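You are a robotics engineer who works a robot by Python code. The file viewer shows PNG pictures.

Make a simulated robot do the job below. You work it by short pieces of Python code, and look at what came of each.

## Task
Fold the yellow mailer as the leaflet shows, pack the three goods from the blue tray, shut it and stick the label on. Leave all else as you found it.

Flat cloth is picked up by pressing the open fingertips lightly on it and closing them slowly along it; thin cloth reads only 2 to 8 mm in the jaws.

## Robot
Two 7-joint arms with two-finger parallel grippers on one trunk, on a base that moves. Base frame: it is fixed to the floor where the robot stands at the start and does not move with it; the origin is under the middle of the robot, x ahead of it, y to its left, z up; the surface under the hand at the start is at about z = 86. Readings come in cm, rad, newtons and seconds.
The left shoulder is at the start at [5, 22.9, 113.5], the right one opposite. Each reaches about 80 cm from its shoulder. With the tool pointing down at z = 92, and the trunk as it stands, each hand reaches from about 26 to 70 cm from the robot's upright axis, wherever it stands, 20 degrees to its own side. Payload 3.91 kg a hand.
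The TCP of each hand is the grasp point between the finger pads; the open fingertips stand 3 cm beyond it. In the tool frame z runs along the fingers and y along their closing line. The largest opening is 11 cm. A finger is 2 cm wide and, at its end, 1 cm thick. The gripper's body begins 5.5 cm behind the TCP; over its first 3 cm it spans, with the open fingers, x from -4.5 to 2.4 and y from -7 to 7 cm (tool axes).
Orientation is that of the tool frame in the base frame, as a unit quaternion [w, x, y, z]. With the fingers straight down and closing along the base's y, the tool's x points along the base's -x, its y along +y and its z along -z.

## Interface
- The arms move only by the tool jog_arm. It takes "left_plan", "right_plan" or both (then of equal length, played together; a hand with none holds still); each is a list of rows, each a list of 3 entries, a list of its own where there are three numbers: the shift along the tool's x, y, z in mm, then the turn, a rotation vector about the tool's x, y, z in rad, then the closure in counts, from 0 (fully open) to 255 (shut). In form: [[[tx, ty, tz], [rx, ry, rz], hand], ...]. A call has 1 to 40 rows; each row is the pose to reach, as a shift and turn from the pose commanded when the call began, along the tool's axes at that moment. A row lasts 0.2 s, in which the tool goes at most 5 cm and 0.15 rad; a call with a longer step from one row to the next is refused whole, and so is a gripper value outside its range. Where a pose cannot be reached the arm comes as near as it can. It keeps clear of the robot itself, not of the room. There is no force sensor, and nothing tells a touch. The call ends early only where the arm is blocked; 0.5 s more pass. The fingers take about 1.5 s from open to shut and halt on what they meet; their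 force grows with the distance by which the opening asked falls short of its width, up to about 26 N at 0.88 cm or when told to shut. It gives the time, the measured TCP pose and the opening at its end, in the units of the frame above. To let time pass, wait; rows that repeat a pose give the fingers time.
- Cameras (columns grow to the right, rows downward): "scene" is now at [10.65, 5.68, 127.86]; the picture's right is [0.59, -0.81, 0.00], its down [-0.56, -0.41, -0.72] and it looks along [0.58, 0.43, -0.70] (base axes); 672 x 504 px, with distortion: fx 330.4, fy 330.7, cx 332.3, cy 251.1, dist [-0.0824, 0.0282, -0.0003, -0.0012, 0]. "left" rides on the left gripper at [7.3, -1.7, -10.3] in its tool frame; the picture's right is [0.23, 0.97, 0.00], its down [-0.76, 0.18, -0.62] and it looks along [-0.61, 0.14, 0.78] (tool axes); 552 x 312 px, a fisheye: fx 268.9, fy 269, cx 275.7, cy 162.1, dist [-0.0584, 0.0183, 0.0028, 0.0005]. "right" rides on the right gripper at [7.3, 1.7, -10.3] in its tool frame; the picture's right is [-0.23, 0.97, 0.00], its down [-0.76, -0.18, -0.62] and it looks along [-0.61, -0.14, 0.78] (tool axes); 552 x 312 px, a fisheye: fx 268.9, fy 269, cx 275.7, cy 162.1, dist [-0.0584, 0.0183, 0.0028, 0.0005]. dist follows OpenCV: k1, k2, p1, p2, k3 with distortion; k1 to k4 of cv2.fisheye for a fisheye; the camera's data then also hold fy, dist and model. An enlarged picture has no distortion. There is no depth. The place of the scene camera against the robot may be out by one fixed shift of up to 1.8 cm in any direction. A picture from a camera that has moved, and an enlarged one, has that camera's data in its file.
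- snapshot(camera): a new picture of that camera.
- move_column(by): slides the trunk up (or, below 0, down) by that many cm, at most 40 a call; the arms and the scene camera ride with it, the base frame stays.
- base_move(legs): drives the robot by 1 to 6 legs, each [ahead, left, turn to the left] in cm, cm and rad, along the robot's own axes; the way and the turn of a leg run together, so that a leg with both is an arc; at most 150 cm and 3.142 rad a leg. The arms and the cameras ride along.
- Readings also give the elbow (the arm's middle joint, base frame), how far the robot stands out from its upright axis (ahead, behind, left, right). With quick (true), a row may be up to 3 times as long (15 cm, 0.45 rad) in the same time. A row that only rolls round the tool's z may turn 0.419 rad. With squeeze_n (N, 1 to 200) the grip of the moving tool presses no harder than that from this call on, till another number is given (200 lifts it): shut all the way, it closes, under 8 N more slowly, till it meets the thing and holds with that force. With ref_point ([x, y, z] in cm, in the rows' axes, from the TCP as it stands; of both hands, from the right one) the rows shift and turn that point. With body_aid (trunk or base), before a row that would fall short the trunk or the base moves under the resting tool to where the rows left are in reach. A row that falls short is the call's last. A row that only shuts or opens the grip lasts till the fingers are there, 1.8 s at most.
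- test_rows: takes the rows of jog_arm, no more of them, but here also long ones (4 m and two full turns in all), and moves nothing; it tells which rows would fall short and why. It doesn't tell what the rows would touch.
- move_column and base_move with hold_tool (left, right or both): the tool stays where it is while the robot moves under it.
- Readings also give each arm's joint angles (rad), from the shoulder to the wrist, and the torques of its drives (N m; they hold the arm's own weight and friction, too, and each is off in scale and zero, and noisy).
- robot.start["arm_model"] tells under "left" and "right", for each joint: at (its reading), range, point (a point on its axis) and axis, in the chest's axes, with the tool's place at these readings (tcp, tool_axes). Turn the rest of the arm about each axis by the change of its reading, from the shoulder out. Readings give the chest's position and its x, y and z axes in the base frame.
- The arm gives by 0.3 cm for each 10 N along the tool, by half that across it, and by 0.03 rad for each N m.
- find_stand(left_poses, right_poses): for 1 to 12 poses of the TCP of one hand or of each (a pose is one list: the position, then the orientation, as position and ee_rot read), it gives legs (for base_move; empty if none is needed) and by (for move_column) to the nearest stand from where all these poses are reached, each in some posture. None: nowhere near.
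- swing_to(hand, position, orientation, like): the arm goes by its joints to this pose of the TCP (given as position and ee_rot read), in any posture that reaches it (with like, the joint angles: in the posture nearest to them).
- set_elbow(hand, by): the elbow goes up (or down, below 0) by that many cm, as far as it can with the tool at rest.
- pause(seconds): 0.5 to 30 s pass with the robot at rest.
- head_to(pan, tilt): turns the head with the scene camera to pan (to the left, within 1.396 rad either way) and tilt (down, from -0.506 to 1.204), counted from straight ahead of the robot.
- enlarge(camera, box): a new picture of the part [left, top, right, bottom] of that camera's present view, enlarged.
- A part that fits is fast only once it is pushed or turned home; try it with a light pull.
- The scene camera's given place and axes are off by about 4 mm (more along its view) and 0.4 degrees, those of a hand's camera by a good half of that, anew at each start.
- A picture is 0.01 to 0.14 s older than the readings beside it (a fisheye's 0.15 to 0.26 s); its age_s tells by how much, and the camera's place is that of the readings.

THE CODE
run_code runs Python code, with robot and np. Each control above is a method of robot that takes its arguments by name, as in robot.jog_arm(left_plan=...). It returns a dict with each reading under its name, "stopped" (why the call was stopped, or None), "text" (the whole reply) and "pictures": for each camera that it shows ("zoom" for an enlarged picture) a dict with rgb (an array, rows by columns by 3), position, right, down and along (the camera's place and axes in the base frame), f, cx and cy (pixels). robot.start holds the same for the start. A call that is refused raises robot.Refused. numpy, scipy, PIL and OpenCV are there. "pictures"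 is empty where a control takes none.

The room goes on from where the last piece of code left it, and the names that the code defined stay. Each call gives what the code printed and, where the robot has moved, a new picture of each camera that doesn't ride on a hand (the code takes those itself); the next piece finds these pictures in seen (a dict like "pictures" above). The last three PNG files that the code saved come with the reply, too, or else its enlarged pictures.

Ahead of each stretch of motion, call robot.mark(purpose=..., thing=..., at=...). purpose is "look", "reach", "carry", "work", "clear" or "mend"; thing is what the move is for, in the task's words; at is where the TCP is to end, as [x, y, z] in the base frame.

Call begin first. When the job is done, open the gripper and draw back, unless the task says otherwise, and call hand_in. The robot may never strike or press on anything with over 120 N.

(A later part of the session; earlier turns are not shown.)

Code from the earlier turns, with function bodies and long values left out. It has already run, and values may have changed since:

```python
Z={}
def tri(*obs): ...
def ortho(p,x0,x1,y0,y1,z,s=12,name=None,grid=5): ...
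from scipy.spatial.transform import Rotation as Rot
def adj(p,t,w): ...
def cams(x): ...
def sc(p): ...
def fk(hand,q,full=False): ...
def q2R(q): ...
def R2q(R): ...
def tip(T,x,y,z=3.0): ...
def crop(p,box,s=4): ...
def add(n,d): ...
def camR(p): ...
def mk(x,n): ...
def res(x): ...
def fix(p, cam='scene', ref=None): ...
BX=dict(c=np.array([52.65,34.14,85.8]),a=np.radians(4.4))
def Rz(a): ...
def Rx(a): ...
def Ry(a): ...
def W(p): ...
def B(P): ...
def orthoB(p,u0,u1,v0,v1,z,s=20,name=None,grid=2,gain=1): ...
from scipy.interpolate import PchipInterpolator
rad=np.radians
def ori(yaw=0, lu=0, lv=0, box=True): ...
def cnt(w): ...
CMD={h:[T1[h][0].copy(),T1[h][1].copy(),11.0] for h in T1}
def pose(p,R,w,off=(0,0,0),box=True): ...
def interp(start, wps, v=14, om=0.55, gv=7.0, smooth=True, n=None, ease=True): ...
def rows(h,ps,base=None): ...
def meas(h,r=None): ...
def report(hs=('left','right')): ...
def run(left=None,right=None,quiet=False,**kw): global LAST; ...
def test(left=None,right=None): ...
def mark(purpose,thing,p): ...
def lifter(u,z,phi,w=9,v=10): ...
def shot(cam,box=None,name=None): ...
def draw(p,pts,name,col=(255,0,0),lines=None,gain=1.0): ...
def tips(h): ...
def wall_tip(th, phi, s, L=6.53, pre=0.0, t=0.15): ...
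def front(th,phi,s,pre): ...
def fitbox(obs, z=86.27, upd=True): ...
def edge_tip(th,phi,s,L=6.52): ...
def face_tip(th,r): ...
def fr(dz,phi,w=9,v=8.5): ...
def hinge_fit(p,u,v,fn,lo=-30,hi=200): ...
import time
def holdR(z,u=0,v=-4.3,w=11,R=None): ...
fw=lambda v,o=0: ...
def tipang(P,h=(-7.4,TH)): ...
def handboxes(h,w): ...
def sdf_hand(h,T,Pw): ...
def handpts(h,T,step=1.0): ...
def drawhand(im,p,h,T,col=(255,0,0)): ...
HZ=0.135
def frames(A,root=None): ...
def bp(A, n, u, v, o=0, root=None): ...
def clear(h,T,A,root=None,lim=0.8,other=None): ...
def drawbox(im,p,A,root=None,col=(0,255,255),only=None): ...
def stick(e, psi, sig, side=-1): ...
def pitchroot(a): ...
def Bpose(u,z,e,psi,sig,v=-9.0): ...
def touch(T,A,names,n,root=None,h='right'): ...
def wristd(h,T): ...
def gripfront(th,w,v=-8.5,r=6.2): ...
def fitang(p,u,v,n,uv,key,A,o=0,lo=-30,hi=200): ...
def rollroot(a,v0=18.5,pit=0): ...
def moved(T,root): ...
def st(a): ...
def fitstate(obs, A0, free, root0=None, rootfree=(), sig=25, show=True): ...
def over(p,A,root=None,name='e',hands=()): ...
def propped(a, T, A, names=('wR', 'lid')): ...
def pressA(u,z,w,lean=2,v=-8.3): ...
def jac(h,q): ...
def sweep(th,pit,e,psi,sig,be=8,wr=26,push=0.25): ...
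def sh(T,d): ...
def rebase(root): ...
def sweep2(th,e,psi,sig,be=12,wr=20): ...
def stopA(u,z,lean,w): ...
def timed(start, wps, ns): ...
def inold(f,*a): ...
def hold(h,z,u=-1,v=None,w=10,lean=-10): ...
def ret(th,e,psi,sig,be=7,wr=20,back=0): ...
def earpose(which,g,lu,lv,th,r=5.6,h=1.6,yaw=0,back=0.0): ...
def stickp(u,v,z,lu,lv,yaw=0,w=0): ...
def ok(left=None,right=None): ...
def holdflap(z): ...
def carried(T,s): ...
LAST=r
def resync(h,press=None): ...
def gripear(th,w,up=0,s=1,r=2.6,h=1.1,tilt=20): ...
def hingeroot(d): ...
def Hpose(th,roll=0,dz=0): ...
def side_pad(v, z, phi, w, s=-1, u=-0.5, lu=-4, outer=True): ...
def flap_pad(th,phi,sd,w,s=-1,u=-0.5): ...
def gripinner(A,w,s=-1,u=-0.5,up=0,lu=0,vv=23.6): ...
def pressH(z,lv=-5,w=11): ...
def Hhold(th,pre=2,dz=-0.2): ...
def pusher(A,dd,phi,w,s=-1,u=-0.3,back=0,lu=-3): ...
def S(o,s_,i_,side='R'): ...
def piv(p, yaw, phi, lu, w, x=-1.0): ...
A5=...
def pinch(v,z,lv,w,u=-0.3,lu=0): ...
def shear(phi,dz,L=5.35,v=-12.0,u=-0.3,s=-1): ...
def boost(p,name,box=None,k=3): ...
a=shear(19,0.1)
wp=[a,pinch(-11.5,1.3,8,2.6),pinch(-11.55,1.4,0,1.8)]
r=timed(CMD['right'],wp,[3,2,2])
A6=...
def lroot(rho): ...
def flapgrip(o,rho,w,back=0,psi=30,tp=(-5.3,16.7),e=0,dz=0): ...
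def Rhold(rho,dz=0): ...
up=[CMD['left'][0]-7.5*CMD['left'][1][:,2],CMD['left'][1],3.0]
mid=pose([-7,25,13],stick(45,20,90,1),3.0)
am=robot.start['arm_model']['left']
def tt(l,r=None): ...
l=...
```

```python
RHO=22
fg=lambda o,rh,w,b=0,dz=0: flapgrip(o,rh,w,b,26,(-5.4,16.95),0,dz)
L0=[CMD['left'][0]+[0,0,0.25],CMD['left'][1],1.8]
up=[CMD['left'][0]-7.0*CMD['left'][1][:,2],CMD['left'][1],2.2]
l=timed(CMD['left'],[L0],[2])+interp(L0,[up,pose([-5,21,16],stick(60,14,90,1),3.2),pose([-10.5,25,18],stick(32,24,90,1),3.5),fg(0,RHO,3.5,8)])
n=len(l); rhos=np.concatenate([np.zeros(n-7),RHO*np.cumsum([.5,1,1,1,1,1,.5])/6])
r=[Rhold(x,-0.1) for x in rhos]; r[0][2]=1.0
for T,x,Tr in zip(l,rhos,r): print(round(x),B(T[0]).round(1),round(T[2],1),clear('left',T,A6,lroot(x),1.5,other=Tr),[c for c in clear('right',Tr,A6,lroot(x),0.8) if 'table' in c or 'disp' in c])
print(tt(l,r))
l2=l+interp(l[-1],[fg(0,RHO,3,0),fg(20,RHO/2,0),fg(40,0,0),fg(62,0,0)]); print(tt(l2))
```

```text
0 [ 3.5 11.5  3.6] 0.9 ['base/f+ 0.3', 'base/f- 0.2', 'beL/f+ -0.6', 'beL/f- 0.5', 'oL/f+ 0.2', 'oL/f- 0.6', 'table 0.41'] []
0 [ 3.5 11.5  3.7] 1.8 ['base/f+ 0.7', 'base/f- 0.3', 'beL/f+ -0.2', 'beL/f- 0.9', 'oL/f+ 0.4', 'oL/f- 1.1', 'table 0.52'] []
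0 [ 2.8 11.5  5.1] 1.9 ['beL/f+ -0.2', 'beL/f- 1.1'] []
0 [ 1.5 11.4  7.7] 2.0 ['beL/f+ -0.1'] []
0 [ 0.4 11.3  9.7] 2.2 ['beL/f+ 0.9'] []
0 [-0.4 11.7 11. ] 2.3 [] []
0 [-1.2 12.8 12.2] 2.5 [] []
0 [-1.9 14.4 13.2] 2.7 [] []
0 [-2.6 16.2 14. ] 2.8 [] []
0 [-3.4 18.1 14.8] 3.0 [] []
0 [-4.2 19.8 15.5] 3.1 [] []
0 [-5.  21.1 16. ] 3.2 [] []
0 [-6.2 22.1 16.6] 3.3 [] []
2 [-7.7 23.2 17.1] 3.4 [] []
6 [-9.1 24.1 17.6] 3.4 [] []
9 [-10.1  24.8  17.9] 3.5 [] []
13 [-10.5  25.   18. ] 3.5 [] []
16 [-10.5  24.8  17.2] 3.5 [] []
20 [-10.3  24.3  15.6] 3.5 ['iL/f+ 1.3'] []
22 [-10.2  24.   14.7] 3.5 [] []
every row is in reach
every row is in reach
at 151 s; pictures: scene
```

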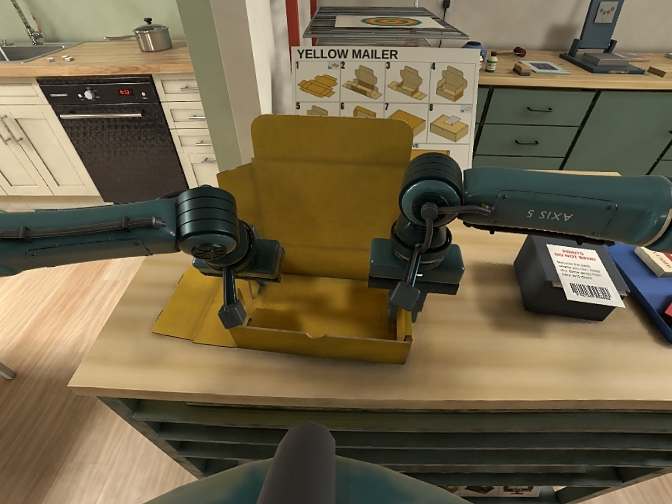

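```python
l=timed(CMD['left'],[L0],[2])+interp(L0,[up,pose([-5.5,20,14],stick(60,14,90,1),3.2),pose([-10.8,24.6,15.3],stick(34,24,90,1),3.5),fg(0,RHO,3.5,9)])
n=len(l); rhos=np.concatenate([np.zeros(n-7),RHO*np.cumsum([.5,1,1,1,1,1,.5])/6])
r=[Rhold(x,-0.1) for x in rhos]; r[0][2]=1.0
for T,x,Tr in list(zip(l,rhos,r))[5:]: 
    c=clear('left',T,A6,lroot(x),1.2,other=Tr)
    if c: print(x,c)
ok(l,r); mark('reach','mailer left side flap',l[-1])
run(l,r); time.sleep(0.5)
shot('scene',[110,90,530,405],'s1'); shot('left',None,'l1')
over(Z['s1'],A6,lroot(RHO),'e1',hands=('left',))
```

```text
20 every row is in reach
["left joints allow a turn about the tool's z of: [2.967, -3.142]", "right joints allow a turn about the tool's z of: [4.887, -1.047]"]
left box [-10.73  24.66  15.06] err(box) [-0.07 -0.14  0.06] rot err [ 0.005 -0.002  0.007] w 3.4 q [1.295, 1.765, -1.531, 2.182, 2.777, -0.756, -0.129] elbow [9.78, 86.48, 114.18] tq [4.51, 2.49, 4.99, 0.39, 0.74, -0.06, 0.01]
right box [ -0.16 -13.31   4.34] err(box) [ 0.14 -0.08  0.2 ] rot err [-0.003  0.001 -0.   ] w 0.89 q [1.375, 0.895, -1.517, 2.039, -1.602, 1.175, -1.899] elbow [34.68, -13.02, 108.89] tq [11.71, 1.59, 4.21, 0.79, 0.33, -0.53, 0.22]
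t 155.4 chest [8.8, 32.85, 112.99]
at 155 s; pictures: scene, s1.png, l1.png, e1.png
```

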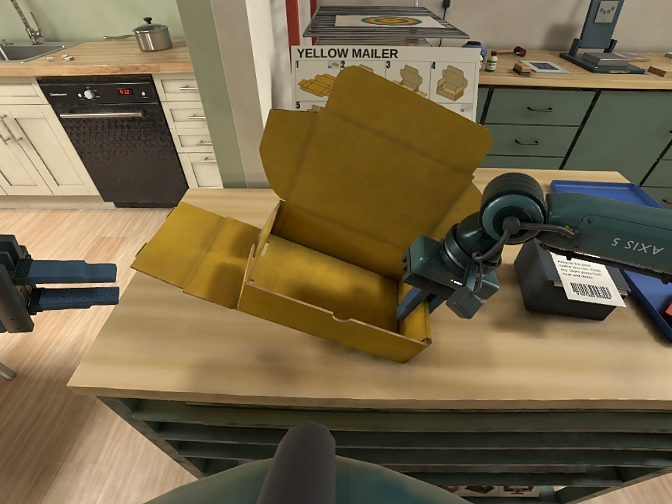

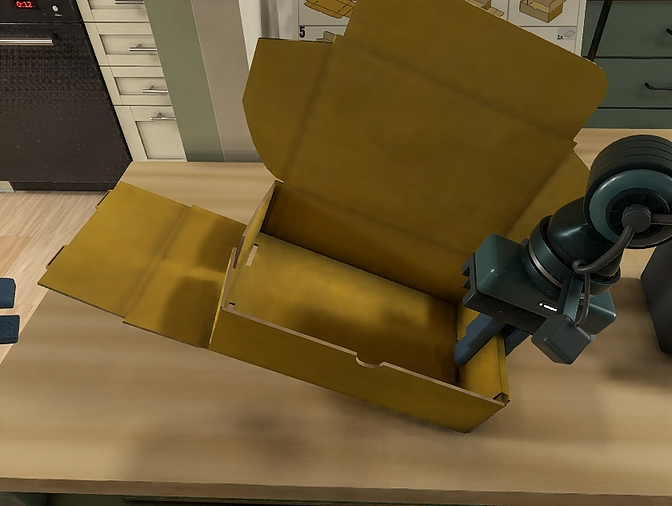

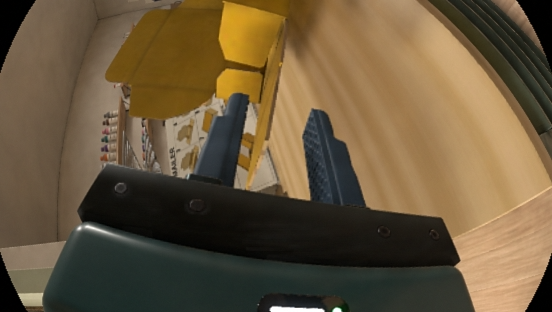

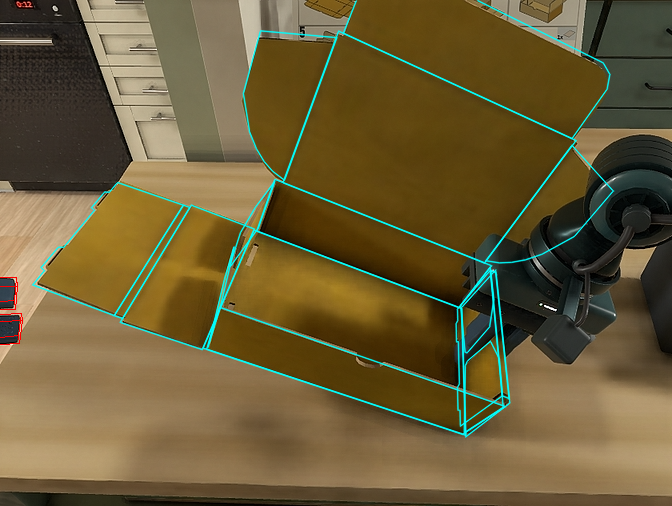

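```python
l=timed(CMD['left'],[fg(0,RHO,3.0,4.5),fg(0,RHO,1.6,0)],[3,3])+[fg(0,RHO,0.3),fg(0,RHO,0),fg(0,RHO,0)]
r=[CMD['right']]*len(l)
ok(l,r); mark('reach','mailer left side flap',l[-1]); run(l,r)
assert LAST['left_width']<0.5
ks=np.cumsum([.5]+[1]*9+[.5])/10
l=[];r=[]
for k in ks:
    o=68*k; rh=RHO*max(0,1-k/0.7)**1.3; l.append(fg(o,rh,0)); r.append(Rhold(rh,-0.15))
print(clear('left',[*l[-1][:2],0.27],{**A6,'oL':68},None,1.0,other=r[-1]),wristd('left',l[-1]))
ok(l,r); mark('work','mailer left side wall',l[-1]); run(l,r); time.sleep(0.5)
shot('scene',[110,90,530,405],'s1'); shot('right',None,'r1')
over(Z['s1'],{**A6,'oL':68},None,'e1',hands=())
```

```text
9 every row is in reach
["left joints allow a turn about the tool's z of: [2.967, -2.967]", "right joints allow a turn about the tool's z of: [4.887, -1.047]"]
left box [-6.79 17.25 11.94] err(box) [-0.08 -0.04 -0.03] rot err [-0.001  0.004  0.001] w 0.24 q [1.229, 1.501, -1.538, 2.217, 2.616, -0.464, 0.009] elbow [17.58, 86.63, 111.85] tq [6.33, 2.89, 5.25, 1.63, 0.56, 0.11, 0.09]
right box [ -0.16 -13.33   4.34] err(box) [ 0.14 -0.1   0.2 ] rot err [ 0.003  0.001 -0.002] w 0.89 q [1.375, 0.897, -1.515, 2.039, -1.6, 1.171, -1.901] elbow [34.68, -13.02, 108.89] tq [11.93, 0.64, 4.54, 0.54, 0.34, -0.44, 0.19]
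t 158.2 chest [8.8, 32.85, 112.99]
['feL/f- 0.7', 'oL/f+ -0.0', 'oL/f- -0.0', 'sL/f+ -0.0', 'sL/f- -0.0', 'iL/f+ -0.0', 'iL/f- -0.0', 'iL/rail 0.4'] 25.50726452105249
11 every row is in reach
["left joints allow a turn about the tool's z of: [4.363, -1.745]", "right joints allow a turn about the tool's z of: [4.712, -1.222]"]
left box [-6.79 14.76  7.48] err(box) [-0.08 -0.01  0.12] rot err [-0.001 -0.005  0.006] w 0.26 q [1.477, 1.201, -1.639, 2.416, 1.136, -0.972, 1.293] elbow [26.7, 84.02, 111.71] tq [7.34, 0.37, 4.36, 1.03, -0.07, 0.47, -0.1]
right box [ -0.25 -11.68   4.53] err(box) [ 0.05 -0.13  0.28] rot err [ 0.002 -0.002 -0.   ] w 0.89 q [1.503, 0.616, -1.613, 1.927, -1.651, 1.511, -1.703] elbow [40.29, -6.07, 111.38] tq [12.34, 0.23, 3.83, 0.01, 0.13, -0.38, 0.19]
t 160.8 chest [8.74, 32.95, 113.23]
at 161 s; pictures: scene, s1.png, r1.png, e1.png
```

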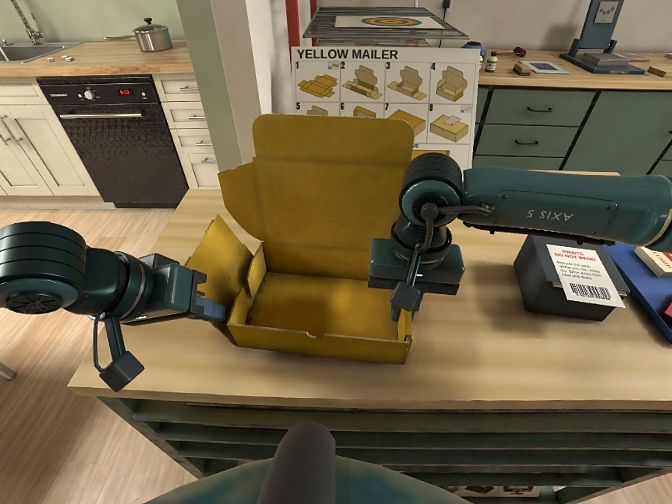

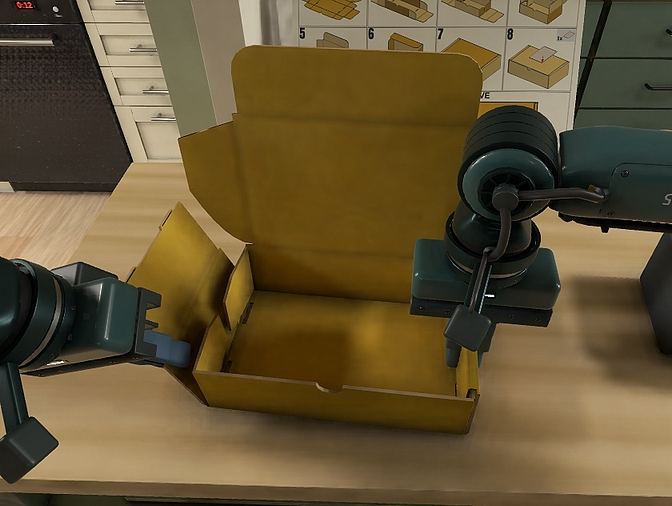

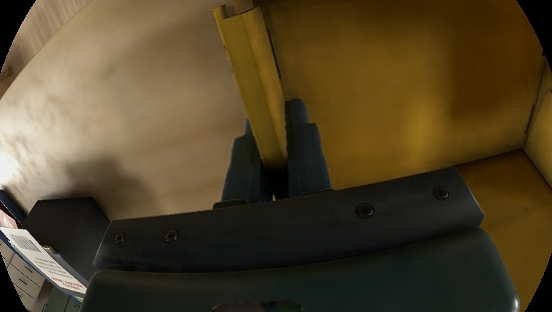

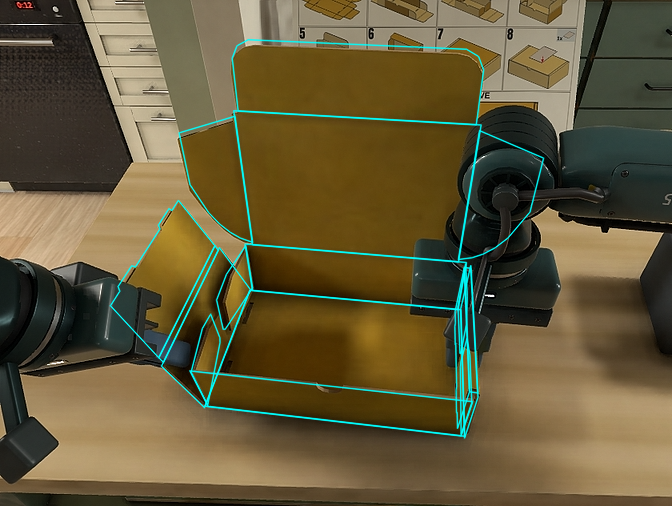

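```python
def SL(o,s_,i_): return {**A6,'oL':o,'sL':s_,'iL':i_,'feL':max(82,o+1),'beL':max(82,o+1)}
pl=lambda A,dd,phi,w,back=0,u=-0.5,lu=-3: pusher(A,dd,phi,w,1,u,back,lu)
w1=fg(66,0,1.3,0.6); w2=fg(52,0,1.6,6.0); w3=pose([-6.5,25.2,7.8],stick(47,16,90,1),1.4,off=(0,0,3)); w4=pose([-2.5,24.6,5.0],ori(0,-6,42),1.0,off=(0,0,3))
st=[(SL(40,0,0),4.8,39,1.0),(SL(62,0,0),4.8,29,1.2),(SL(86,3,0),4.7,18,2.0),(SL(89,30,0),4.5,12,3.5),(SL(88,60,3),4.3,9,5.2)]
ps=[pl(*s) for s in st]
l=timed(CMD['left'],[w1,w2,w3,w4]+ps,[2,3,2,3,2,3,3,3,3])
for i,T in enumerate(l):
    A=SL(66,0,0) if i<2 else SL(52,0,0) if i<5 else SL(38,0,0) if i<12 else SL(62,0,0) if i<15 else SL(86,3,0) if i<18 else SL(89,30,0) if i<21 else SL(88,60,3)
    print(i,B(tip(T,0,0)).round(1),round(T[2],1),round(wristd('left',T)),clear('left',T,A,None,0.8,other=CMD['right']))
print(tt(l))
```

```text
TOO FAST 4.19 0.186
0 [-5.5 13.9  5. ] 0.8 26 ['feL/f- 0.6', 'oL/f+ 0.1', 'oL/f- 0.4', 'sL/f+ 0.1', 'sL/f- 0.4', 'iL/f+ 0.0', 'iL/f- 0.5', 'iL/rail 0.5']
1 [-5.7 14.1  5.3] 1.3 25 ['feL/f- 0.6', 'oL/f+ 0.5', 'oL/f- 0.5', 'sL/f+ 0.5', 'sL/f- 0.5', 'iL/f+ 0.5', 'iL/f- 0.5']
2 [-6.3 14.9  6.2] 1.5 25 ['oL/f+ -0.2', 'sL/f+ -0.4', 'iL/f+ -0.4']
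3 [-7.3 16.3  7.6] 1.6 25 ['iL/f+ -0.5']
4 [-8.  18.3  8.4] 1.6 26 ['iL/f+ 0.7', 'iL/f- 0.7']
5 [-7.7 22.3  8.2] 1.5 32 ['iL/f+ 0.7', 'iL/f- 0.5']
6 [-6.5 25.2  7.8] 1.4 37 []
7 [-5.1 25.2  6.9] 1.2 39 []
8 [-3.7 25.   5.6] 1.1 41 []
9 [-2.5 24.6  5. ] 1.0 42 []
10 [-1.2 23.6  5.7] 1.0 43 ['iL/f- 0.7']
11 [-0.5 22.2  6.9] 1.0 43 ['iL/f- -0.6']
12 [-0.4 21.1  7.9] 1.0 42 []
13 [-0.4 20.1  9.1] 1.1 41 []
14 [-0.5 18.9  9.9] 1.2 41 ['iL/f- -0.1']
15 [-0.5 17.4 10.6] 1.4 40 []
16 [-0.5 15.7 11.2] 1.7 39 []
17 [-0.5 14.3 11.4] 2.0 39 ['iL/f- -0.0']
18 [-0.5 13.4 11.3] 2.4 39 []
19 [-0.5 12.7 11. ] 3.0 39 ['iL/f- 0.8']
20 [-0.5 12.2 10.7] 3.5 39 ['iL/f- -0.1']
21 [-0.5 11.8 10.2] 4.0 39 []
22 [-0.5 11.5  9.5] 4.6 39 []
23 [-0.5 11.3  8.7] 5.2 39 ['iL/f- 0.0']
every row is in reach
at 161 s; pictures: scene
```

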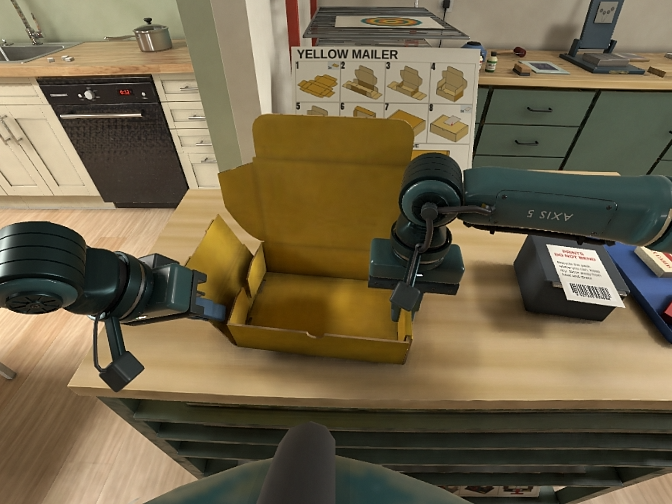

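```python
w2=fg(52,0,1.6,7.2); w3=pose([-7.6,25.0,8.0],stick(47,18,90,1),1.4,off=(0,0,3))
l=timed(CMD['left'],[w1,w2,w3,w4]+ps,[2,3,2,3,2,3,3,3,3])
l=timed(CMD['left'],[w1,w2,w3,w4]+ps,[2,3,2,4,2,3,3,3,3])
ok(l,None)
mark('reach','mailer left side flap',l[11]); run(l[:12],None,quiet=True) if False else None
mark('work','mailer left side wall',l[-1]); run(l,None); report(['right']); time.sleep(0.5)
shot('scene',[110,90,530,405],'s1'); shot('scene',[195,270,315,360],'s2'); shot('left',None,'l1')
```

```text
TOO FAST 3.75 0.185
TOO FAST 3.76 0.185
25 every row is in reach
Traceback (most recent call last):
  File "code119", line 7, in <module>
    mark('work','mailer left side wall',l[-1]); run(l,None); report(['right']); time.sleep(0.5)
                                                ~~~^^^^^^^^
  File "code17", line 56, in run
    r=robot.jog_arm(**{h+'_plan':rows(h,p[i:i+40]) for h,p in pl.items()},**kw); LAST=r
Refused: row 6 steps farther than a row can; nothing moved
at 161 s; pictures: scene
```

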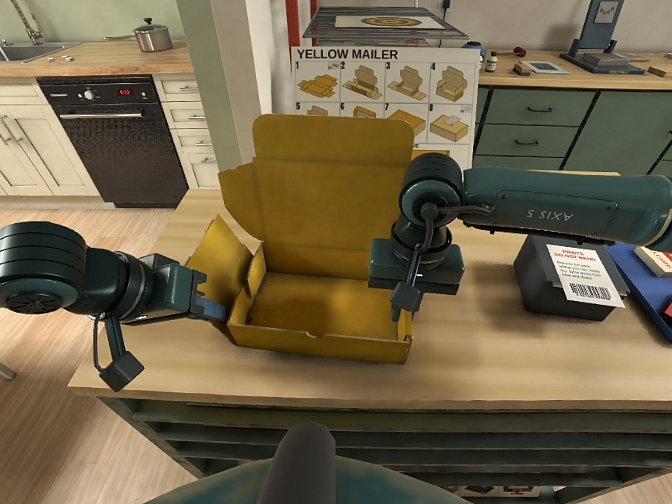

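```python
def timed(start,wps,ns):
    # waypoints reached after at least the given numbers of rows, on one smooth curve
    ns=list(ns); pts=[start]+list(wps)
    qs=Rot.from_matrix([p[1] for p in pts]).as_quat()
    for i in range(1,len(qs)):
        if qs[i]@qs[i-1]<0: qs[i]*=-1
    Y=np.hstack([np.array([p[0] for p in pts]),qs,np.array([[p[2]] for p in pts])])
    while True:
        t=np.concatenate([[0],np.cumsum(ns)])
        y=PchipInterpolator(t,Y)(np.arange(1,t[-1]+1)) if len(pts)>2 else Y[0]+(Y[1]-Y[0])*(np.arange(1,t[-1]+1)/t[-1])[:,None]
        out=[[a[:3],Rot.from_quat(a[3:7]).as_matrix(),float(a[7])] for a in y]; al=[start]+out
        k=np.array([max(np.linalg.norm(b[0]-a[0])/4.8,Rot.from_matrix(a[1].T@b[1]).magnitude()/0.146) for a,b in zip(al[:-1],al[1:])])
        if k.max()<1: timed.ns=ns; return out
        ns[int(np.searchsorted(t,k.argmax()+0.5))-1]+=1
w3=fg(44,0,1.4,7.2); w3=pose([-7.6,25.0,8.0],Rot.from_matrix([w2[1],w4[1]]).mean([0.65,0.35]).as_matrix(),1.4,off=(0,0,3))
l=timed(CMD['left'],[w1,w2,w3,w4]+ps,[2,3,2,3,2,3,3,3,3]); print(timed.ns)
for i,T in enumerate(l[:12]): print(i,B(tip(T,0,0)).round(1),clear('left',T,SL(38,0,0),None,0.8) if i>3 else '')
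ok(l,None)
mark('work','mailer left side wall',l[-1]); run(l,None); report(['right']); time.sleep(0.5)
shot('scene',[110,90,530,405],'s1'); shot('scene',[195,270,315,360],'s2'); shot('left',None,'l1')
```

```text
[2, 3, 2, 3, 2, 3, 3, 3, 3]
0 [-5.5 13.9  5. ] 
1 [-5.7 14.1  5.3] 
2 [-6.4 15.   6.5] 
3 [-7.7 16.8  8.3] 
4 [-8.6 19.   9.3] []
5 [-8.4 22.5  8.8] []
6 [-7.6 25.   8. ] []
7 [-6.1 25.   6.9] []
8 [-4.1 24.9  5.6] []
9 [-2.5 24.6  5. ] []
10 [-1.2 23.6  5.7] ['iL/f- 0.7']
11 [-0.5 22.2  6.9] ['iL/f- -0.6']
24 every row is in reach
["left joints allow a turn about the tool's z of: [4.014, -2.269]"]
left box [-0.55 11.87 11.85] err(box) [0.07 0.11 0.21] rot err [0.007 0.006 0.005] w 5.24 q [1.82, 0.724, -1.758, 1.897, 1.78, -1.34, 1.018] elbow [37.66, 74.96, 118.45] tq [10.85, -1.32, 4.82, -0.1, 0.31, 0.5, 0.01]
t 166.0 chest [8.8, 32.85, 112.97]
right box [ -0.17 -11.68   4.39] err(box) [ 0.13 -0.13  0.14] rot err [-0.     0.004 -0.016] w 0.9 q [1.508, 0.618, -1.607, 1.923, -1.641, 1.52, -1.696] elbow [40.27, -6.29, 110.71] tq [12.63, -0.13, 3.73, 1.42, 0.63, -0.54, -0.29]
t 166.0 chest [8.8, 32.85, 112.97]
at 166 s; pictures: scene, s1.png, s2.png, l1.png
```

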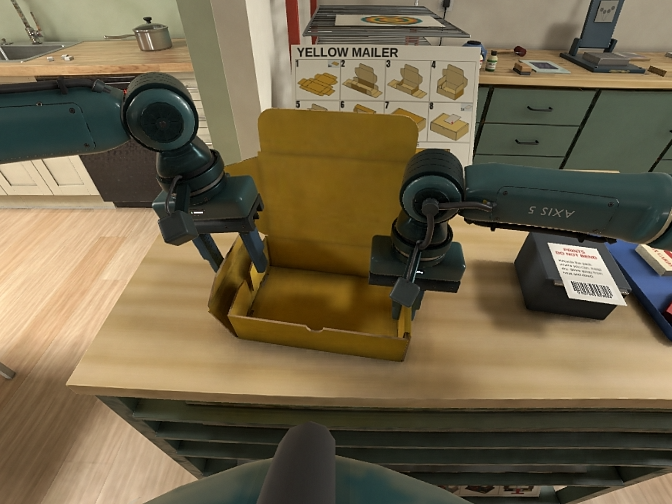

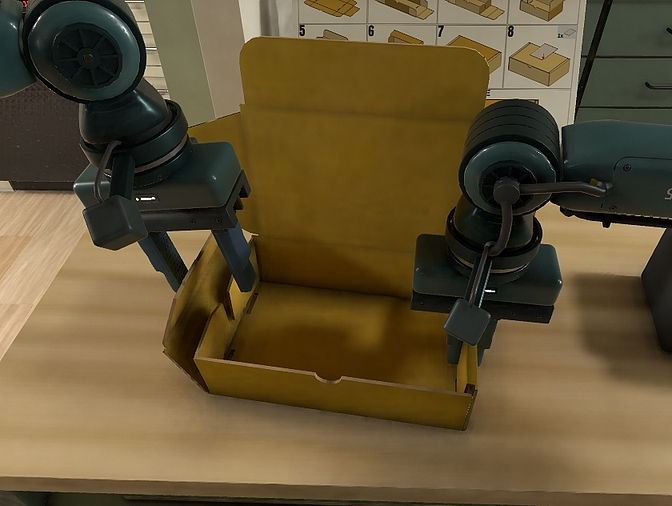

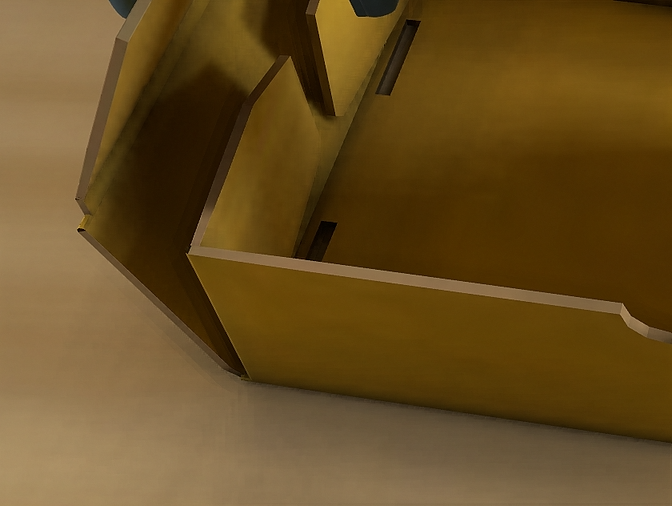

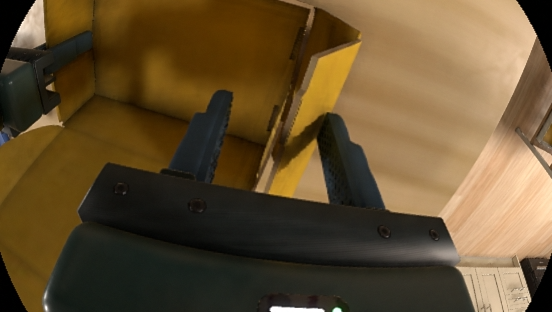

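```python
shot('left',[220,0,400,200],'l2'); shot('scene',[190,220,290,345],'s3'); shot('right',[430,20,552,200],'r2')
```

```text
at 166 s; pictures: l2.png, s3.png, r2.png
```

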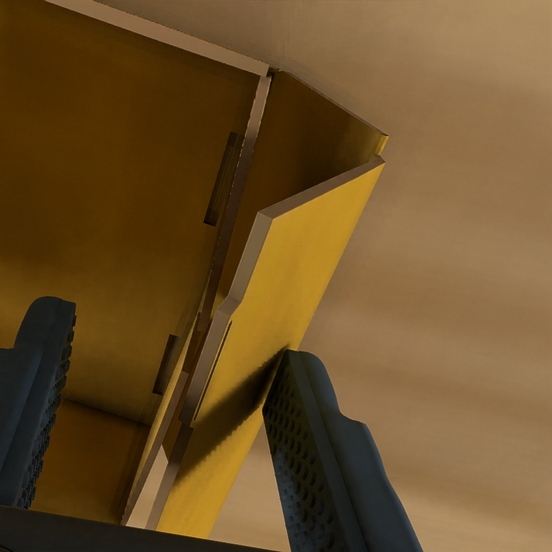

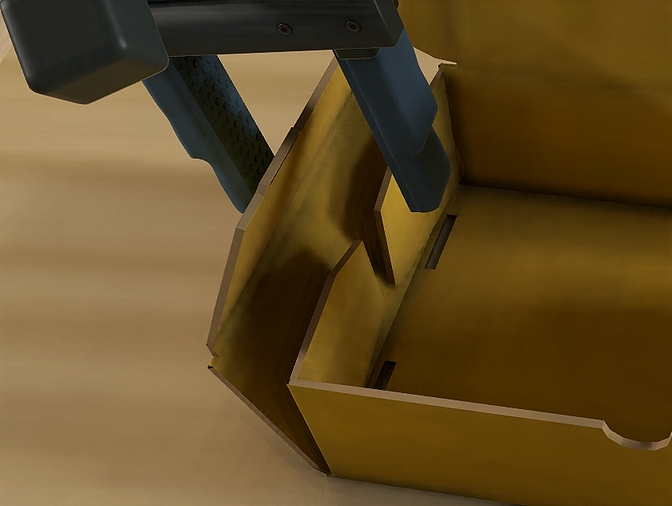

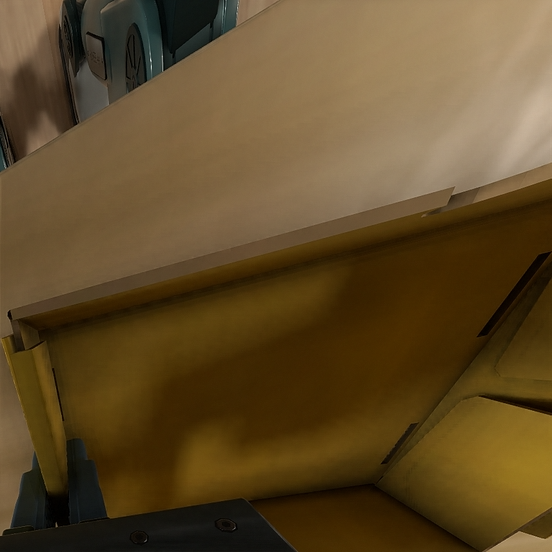

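```python
obs=[(Z['l2'],271,218,'iL',-6.85,25.4,-HZ),(Z['l2'],258,212,'iL',-6.85,25.4,HZ),(Z['l2'],385,162,'iL',-7.15,19.05,-HZ),(Z['l2'],388,136,'oL',-7.55,18.4,-HZ),(Z['l2'],269,63,'front',-13.92,11.55,-HZ),
(Z['l2'],211,225,'base',-2.45,11.18),
(Z['s3'],236,228,'iL',-6.85,25.4,-HZ),(Z['s3'],207,346,'iL',-7.15,19.05,-HZ),(Z['s3'],208,366,'oL',-7.55,18.4,-HZ),(Z['s3'],288,384,'front',-13.92,11.55,-HZ),(Z['s3'],329,475,'front',-7.4,11.55,-HZ),(Z['s3'],460,183,'base',7.32,11.37,HZ),(Z['s3'],443,66,'back',14,11.55,HZ),(Z['s3'],337,55,'iL',6.9,25.4,HZ),
(Z['s3'],360,241,'feL',-12.15,18.55,0),(Z['s3'],393,284,'beL',8.0,18.45,0),
(Z['r2'],376,483,'base',7.32,11.37,HZ),(Z['r2'],9,310,'front',-13.92,-11.55,-HZ),(Z['s1'],466,430,'front',-7.4,-11.55,-HZ),(Z['s1'],241,103,'lid',28.5,10.5),(Z['s1'],196,358,'front',-13.92,11.55,-HZ)]
A7,root7=fitstate(obs,SL(62,45,0),['oL','sL','iL','front','back','feL','beL','lid'],rootfree=range(6))
over(Z['l2'],A7,root7,'e1',hands=('left',)); over(Z['s1'],A7,root7,'e2')
print([B(t).round(2) for t in tips('left')]); print(bp(A7,'iL',0,25.4,0,root7),bp(A7,'iL',0,19.05,0,root7))
```

```text
{'oL': 62.6, 'sL': 224.6, 'iL': -173.4, 'front': 81.3, 'back': 81.6, 'feL': 88.0, 'beL': 87.9, 'lid': 4.8} root [ 0.99 -0.09 -0.37 -0.01  2.74 -0.61] res [10.2 10.2  9.1  8.   8.8  6.6 18.  18.6  6.1  3.7  5.1 13.1  5.3 80.1  2.   2.6 11.7 14.6  6.7  4.7  3.7]
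[array([-1.37, 14.07,  8.44]), array([-1.38,  8.77,  9.24]), array([ 0.55, 14.08,  8.53]), array([0.54, 8.78, 9.33])]
[ 1.66  12.405 10.75 ] [ 1.409 14.966  4.945]
at 166 s; pictures: e1.png, e2.png
```

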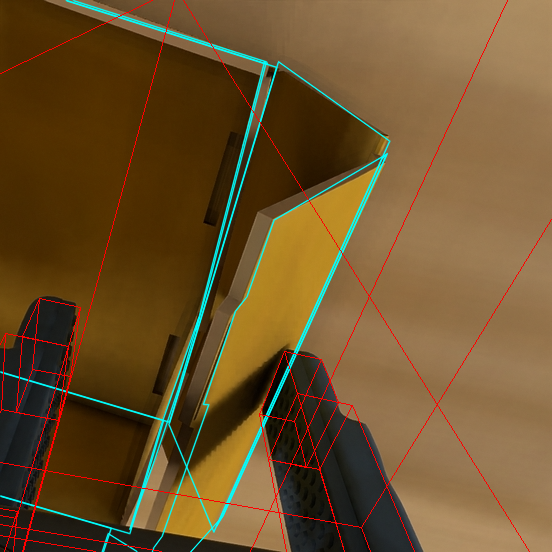

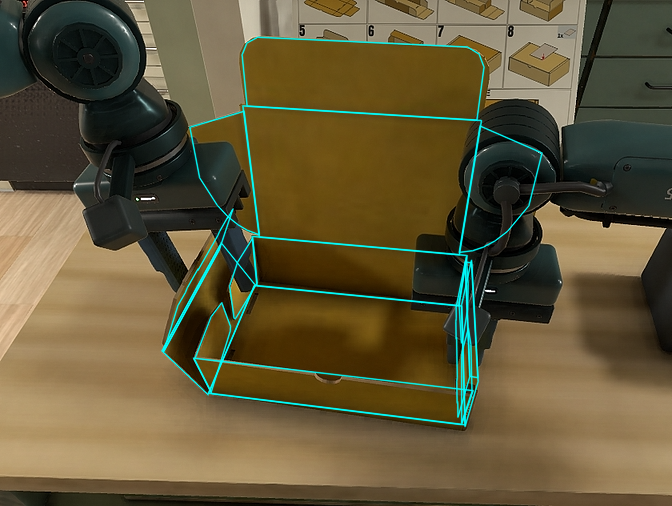

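```python
obs=[o for o in obs if not (o[1]==337 and o[2]==55)]
A7,root7=fitstate(obs,SL(62,45,0),['oL','sL','iL','front','back','feL','beL','lid'],rootfree=range(6),sig=12)
over(Z['l2'],A7,root7,'e1',hands=('left',)); over(Z['s1'],A7,root7,'e2')
print([B(t).round(2) for t in tips('left')]); print(bp(A7,'iL',0,25.4,0,root7),bp(A7,'iL',0,19.05,0,root7))
print(clear('left',[*meas('left'),5.24],A7,root7,1.0),clear('right',[*meas('right'),0.9],A7,root7,0.3))
```

```text
{'oL': 64.6, 'sL': 27.2, 'iL': 20.3, 'front': 84.4, 'back': 85.3, 'feL': 86.4, 'beL': 86.7, 'lid': 0.8} root [ 0.94 -0.15 -0.24  0.44 -0.42 -1.87] res [0.5 1.6 2.  0.7 1.2 2.1 2.  2.1 2.5 1.4 4.2 1.3 4.8 2.6 0.5 5.  0.9 6.6 3.1 3. ]
[array([-1.37, 14.07,  8.44]), array([-1.38,  8.77,  9.24]), array([ 0.55, 14.08,  8.53]), array([0.54, 8.78, 9.33])]
[ 1.246 11.991 12.436] [ 1.368 14.427  6.573]
['iL/f+ 0.1'] ['feR/f+ 0.3', 'oR/f- -0.2', 'sR/f+ 0.1', 'sR/f- -0.2', 'iR/f+ -0.0']
at 166 s; pictures: e1.png, e2.png
```

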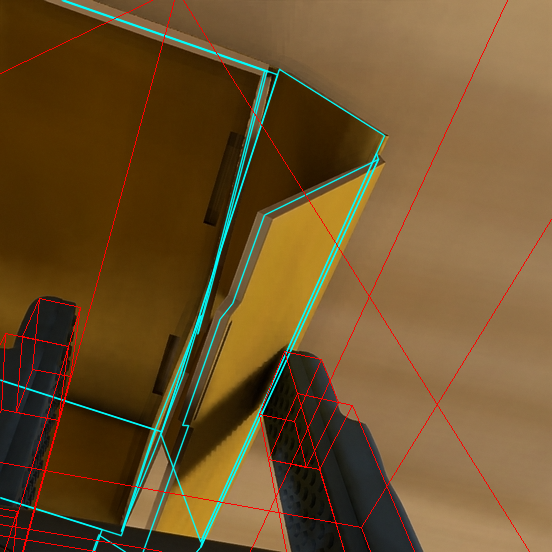

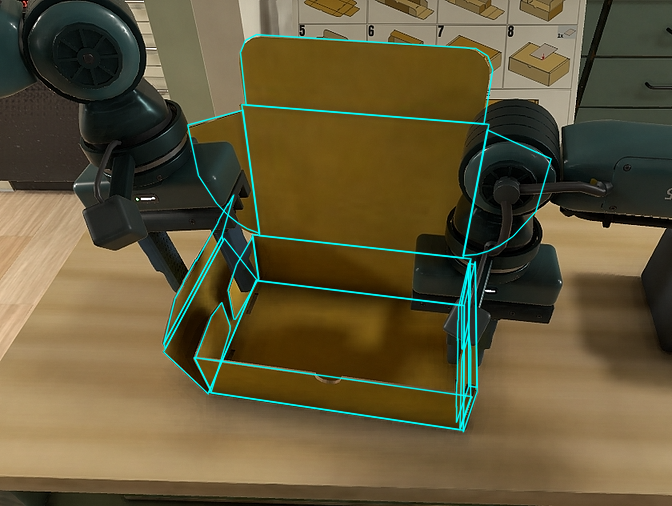

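```python
print(BX)
rebase((Rz(rad(-1.87)),np.array([0.85,-0.1,0]))); print(BX)
def opush(A,dd,phi,w,u=-1.0,lu=-2,dz=0):
    return sh(pose(bp(A,'iL',u,19.05+dd,-HZ),ori(0,lu,phi),w,off=(0,w/2,3)),[0,0,dz])
print(B(tip(CMD['left'],0,2.6)).round(2))
wp=[opush(SL(78,28,15),2.5,9,5.4,-1.2),opush(SL(88,40,12),2.8,9,5.4),opush(SL(88,60,12),2.8,9,5.4,dz=-0.1),opush(SL(88,78,14),2.8,9,5.4,dz=-0.1)]
l=timed(CMD['left'],wp,[2,2,2,3])
for T in wp: print(B(tip(T,0,2.7)).round(2),B(tip(T,0,-2.7)).round(2))
print(clear('left',wp[-1],SL(88,78,14),None,1.0,other=CMD['right']))
ok(l,None); mark('work','mailer left inner wall',l[-1]); run(l,None); report(['right']); time.sleep(0.5)
shot('left',[200,0,400,200],'l2'); shot('scene',[205,235,305,355],'s3')
```

```text
{'c': array([51.411, 33.868, 86.   ]), 'a': np.float64(-0.11988891216974328)}
BX [52.24 33.67 86.  ] -8.74
{'c': array([52.243, 33.667, 86.   ]), 'a': np.float64(-0.15252656918203722)}
[-1.75 13.91  8.28]
[-1.2  11.86  9.38] [-1.23  6.53 10.22]
[-1.    9.62  9.1 ] [-1.03  4.29  9.94]
[-1.    8.94  8.01] [-1.03  3.61  8.85]
[-1.    8.65  6.87] [-1.03  3.31  7.72]
['iL/f+ -0.2']
9 every row is in reach
["left joints allow a turn about the tool's z of: [4.014, -1.92]"]
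left box [-1.25  6.22 10.53] err(box) [-0.13 -0.24  0.27] rot err [0.009 0.004 0.005] w 5.38 q [1.78, 0.555, -1.759, 1.833, 1.766, -1.307, 1.087] elbow [40.43, 70.37, 118.22] tq [11.32, -0.98, 4.45, -0.46, -0.02, 0.64, 0.05]
t 168.0 chest [8.74, 32.88, 113.1]
right box [ -0.66 -11.63   4.39] err(box) [ 0.11 -0.15  0.14] rot err [ 0.002  0.004 -0.008] w 0.9 q [1.503, 0.616, -1.613, 1.922, -1.646, 1.515, -1.702] elbow [40.35, -6.1, 111.04] tq [12.1, -0.48, 3.79, 2.19, 0.8, -0.58, -0.14]
t 168.0 chest [8.74, 32.88, 113.1]
at 168 s; pictures: scene, l2.png, s3.png
```

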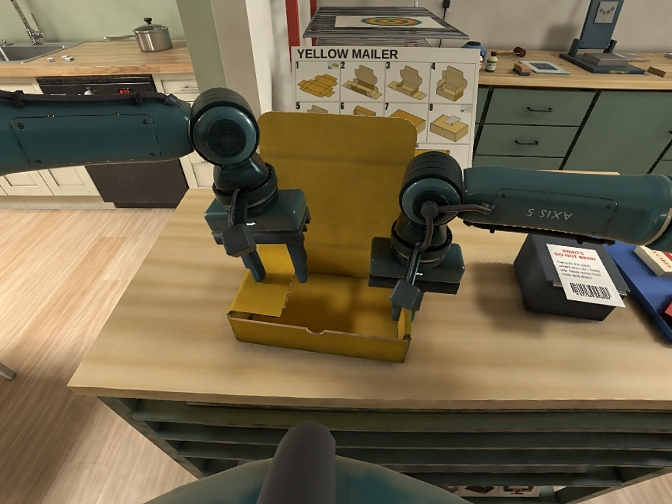

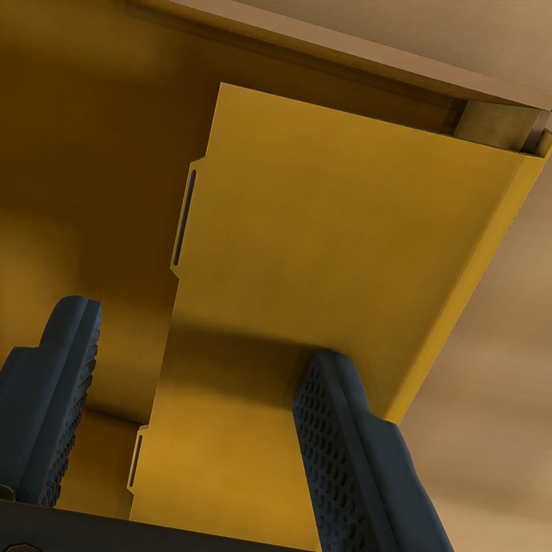

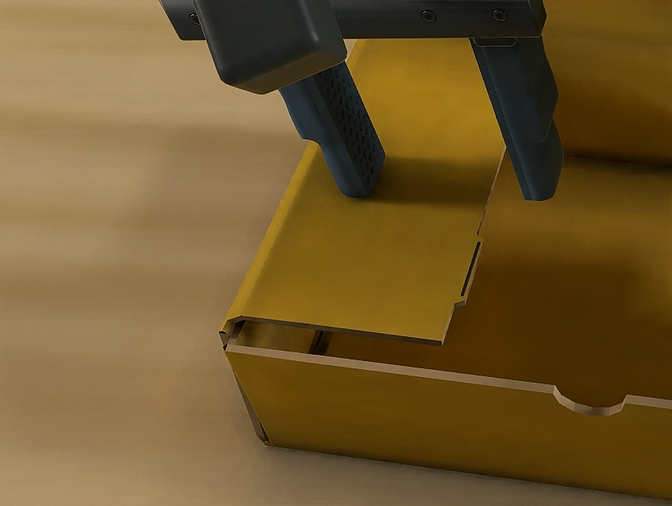

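```python
obs=[(Z['l2'],221,83,'iL',-6.85,25.4,-HZ),(Z['l2'],192,163,'iL',-5.1,25.75,-HZ),(Z['l2'],171,265,'iL',-2.7,25.75,-HZ),(Z['l2'],139,429,'iL',2.7,25.75,-HZ),(Z['l2'],127,487,'iL',5.1,25.75,-HZ),(Z['l2'],524,153,'iL',-7.15,19.05,-HZ),(Z['l2'],543,157,'sL',-7.15,18.4,-HZ),
(Z['s3'],444,340,'iL',-6.85,25.4,-HZ),(Z['s3'],244,317,'iL',-7.15,19.05,-HZ),(Z['s3'],218,333,'oL',-7.55,18.4,-HZ),(Z['s3'],223,351,'front',-13.92,11.55,-HZ),(Z['s3'],270,445,'front',-7.4,11.55,-HZ),(Z['s3'],466,299,'iL',-5.1,25.75,-HZ),(Z['s3'],482,238,'iL',-2.7,25.75,-HZ)]
A8,root8=fitstate(obs,SL(88,55,35),['oL','sL','iL','front'],rootfree=range(6),sig=12)
over(Z['l2'],A8,root8,'e1',hands=('left',)); over(Z['s3'],A8,root8,'e2')
print([B(t).round(2) for t in tips('left')]); print(bp(A8,'iL',-1,25.4,-HZ,root8),bp(A8,'iL',-1,19.05,-HZ,root8))
print(clear('left',[*meas('left'),5.38],A8,root8,1.0))
```

```text
{'oL': 91.1, 'sL': 52.3, 'iL': 40.6, 'front': 85.1} root [ 0.05  0.05 -0.3   0.53 -0.95  0.76] res [1.4 3.7 1.  1.8 1.2 1.5 2.1 3.  3.  1.9 0.  0.1 0.7 3.2]
[array([-2.12,  8.49,  7.13]), array([-2.12,  3.05,  7.94]), array([-0.2 ,  8.5 ,  7.19]), array([-0.2 ,  3.06,  8.  ])]
[-1.127  4.829  6.493] [-1.219 11.159  6.988]
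['iL/f+ 0.2']
at 168 s; pictures: e1.png, e2.png
```

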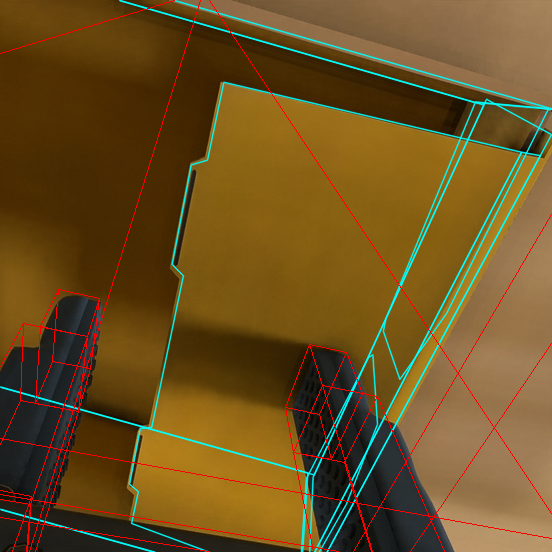

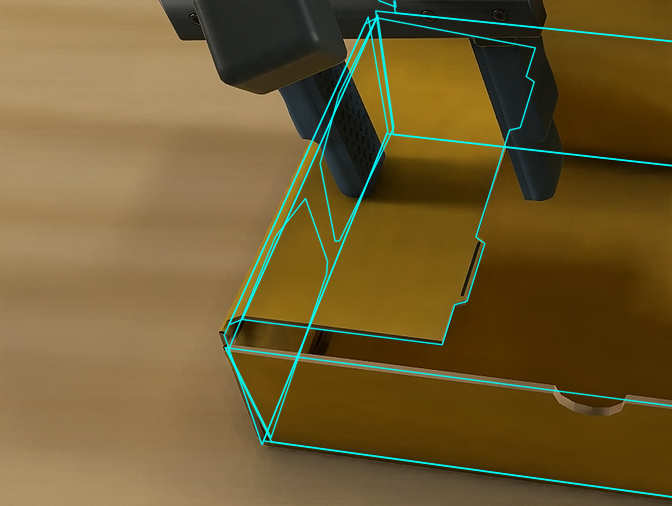

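```python
shot('right',[490,70,552,150],'r2'); over(Z['r2'],{**A8,'feL':90,'beL':90},None,'e1'); shot('left',[340,15,410,75],'l3')
```

```text
at 168 s; pictures: r2.png, e1.png, l3.png
```

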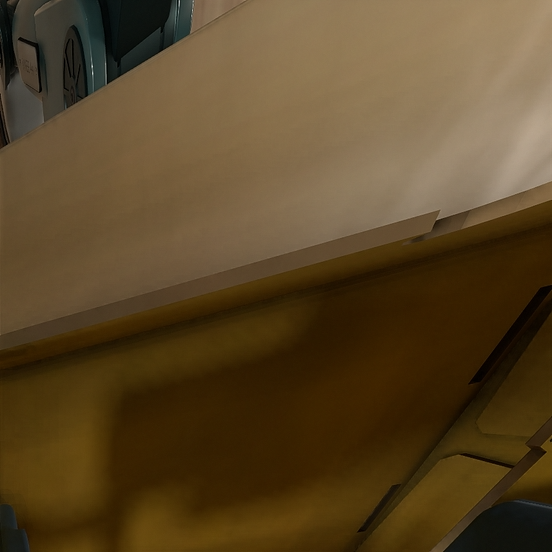

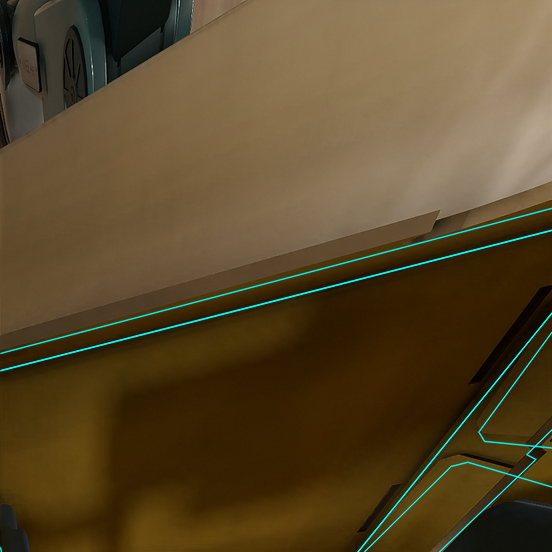

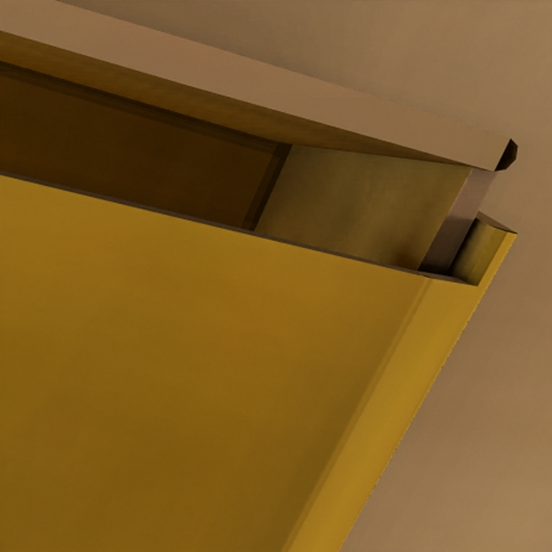

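```python
def ipad(v,z,phi,w,u=-0.6,lu=-1): return pose([u,v,z],ori(0,lu,phi),w,off=(0,-w/2,3))
def opad(v,z,phi,w,u=-1.0,lu=-2): return pose([u,v,z],ori(0,lu,phi),w,off=(0,w/2,3))
wp=[opad(8.65,6.85,7,2.6),opad(8.65,6.8,2,1.25),ipad(7.4,6.85,-9,1.6,-0.9),ipad(7.4,6.85,-11,4.0,-0.8),ipad(7.45,6.4,-7,5.8),ipad(7.8,5.0,-1,5.4),ipad(8.45,3.6,0,4.5,-0.4),ipad(9.25,2.1,-2,3.6,-0.3,0),
    pinch(11.2,1.3,-4,3.2),pinch(11.35,1.25,-3,1.6),pinch(11.5,1.4,0,0)]
l=timed(CMD['left'],wp,[2,2,2,2,2,2,2,2,2,3,3]); l+=[l[-1]]; print(timed.ns)
for T in l: print(B(tip(T,0,-T[2]/2)).round(2)[1:],B(tip(T,0,T[2]/2)).round(2)[1:],[c for c in clear('left',T,A8,None,0.5,other=CMD['right']) if 'f+' in c or 'hands' in c])
ok(l,None)
```

```text
[2, 2, 2, 2, 2, 2, 2, 2, 2, 3, 3]
[4.92 7.41] [8.67 6.87] ['iL/f+ -0.3']
[6.07 7.17] [8.65 6.85] ['iL/f+ -0.3']
[6.9  6.96] [8.59 6.81] ['iL/f+ -0.3']
[7.4  6.84] [8.65 6.8 ] ['iL/f+ -0.3']
[7.46 6.82] [8.8  6.91] ['iL/f+ -0.1']
[7.4  6.85] [8.98 7.1 ] ['iL/f+ 0.1']
[7.37 6.89] [9.95 7.36] ['sL/f+ 0.4', 'iL/f+ 0.3']
[7.4  6.85] [11.33  7.61] ['sL/f+ 0.4', 'iL/f+ 0.4']
[7.39 6.65] [12.47  7.51] []
[7.45 6.4 ] [13.21  7.11] []
[7.61 5.82] [13.27  6.18] []
[7.8 5. ] [13.2   5.09] []
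[8.1 4.3] [13.09  4.32] []
[8.45 3.6 ] [12.95  3.6 ] []
[8.88 2.81] [12.89  2.86] []
[9.25 2.1 ] [12.85  2.23] []
[9.44 1.51] [12.84  1.7 ] []
[9.6  1.19] [12.8   1.41] []
[9.86 1.18] [12.63  1.37] ['oL/f+ 0.4', 'sL/f+ 0.4']
[10.2   1.19] [12.39  1.32] ['feL/f+ 0.4', 'beL/f+ 0.4', 'oL/f+ 0.2', 'sL/f+ 0.2']
[10.55  1.21] [12.15  1.29] ['feL/f+ 0.2', 'beL/f+ 0.2', 'oL/f+ 0.0', 'sL/f+ 0.0']
[10.87  1.25] [11.94  1.29] ['feL/f+ 0.0', 'beL/f+ 0.1', 'oL/f+ -0.1', 'sL/f+ -0.1', 'iL/f+ 0.4']
[11.18  1.32] [11.72  1.33] ['feL/f+ -0.1', 'beL/f+ -0.1', 'oL/f+ -0.3', 'sL/f+ -0.3', 'iL/f+ 0.3']
[11.5  1.4] [11.5  1.4] ['feL/f+ -0.3', 'beL/f+ -0.3', 'oL/f+ -0.4', 'sL/f+ -0.4', 'iL/f+ 0.2']
[11.5  1.4] [11.5  1.4] ['feL/f+ -0.3', 'beL/f+ -0.3', 'oL/f+ -0.4', 'sL/f+ -0.4', 'iL/f+ 0.2']
25 every row is in reach
at 168 s; pictures: scene
```

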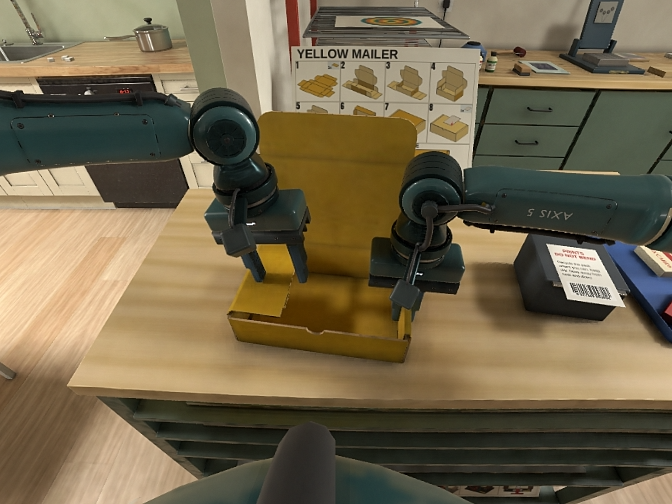

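```python
l=timed(CMD['left'],wp[:6],[2,3,2,3,3,2])
mark('work','mailer left inner wall',l[-1]); run(l,None); time.sleep(0.5)
shot('left',[200,0,400,200],'l2'); shot('scene',[205,235,305,355],'s3')
```

```text
["left joints allow a turn about the tool's z of: [4.014, -1.92]"]
left box [-0.73 10.35  8.19] err(box) [-0.08 -0.1   0.14] rot err [-0.002  0.005 -0.002] w 5.47 q [1.791, 0.557, -1.841, 1.806, 1.7, -1.386, 1.054] elbow [40.75, 70.4, 118.85] tq [12.52, 0.52, 4.46, -1.49, -0.49, -0.17, 0.07]
t 171.7 chest [8.7, 32.77, 113.17]
at 172 s; pictures: scene, l2.png, s3.png
```

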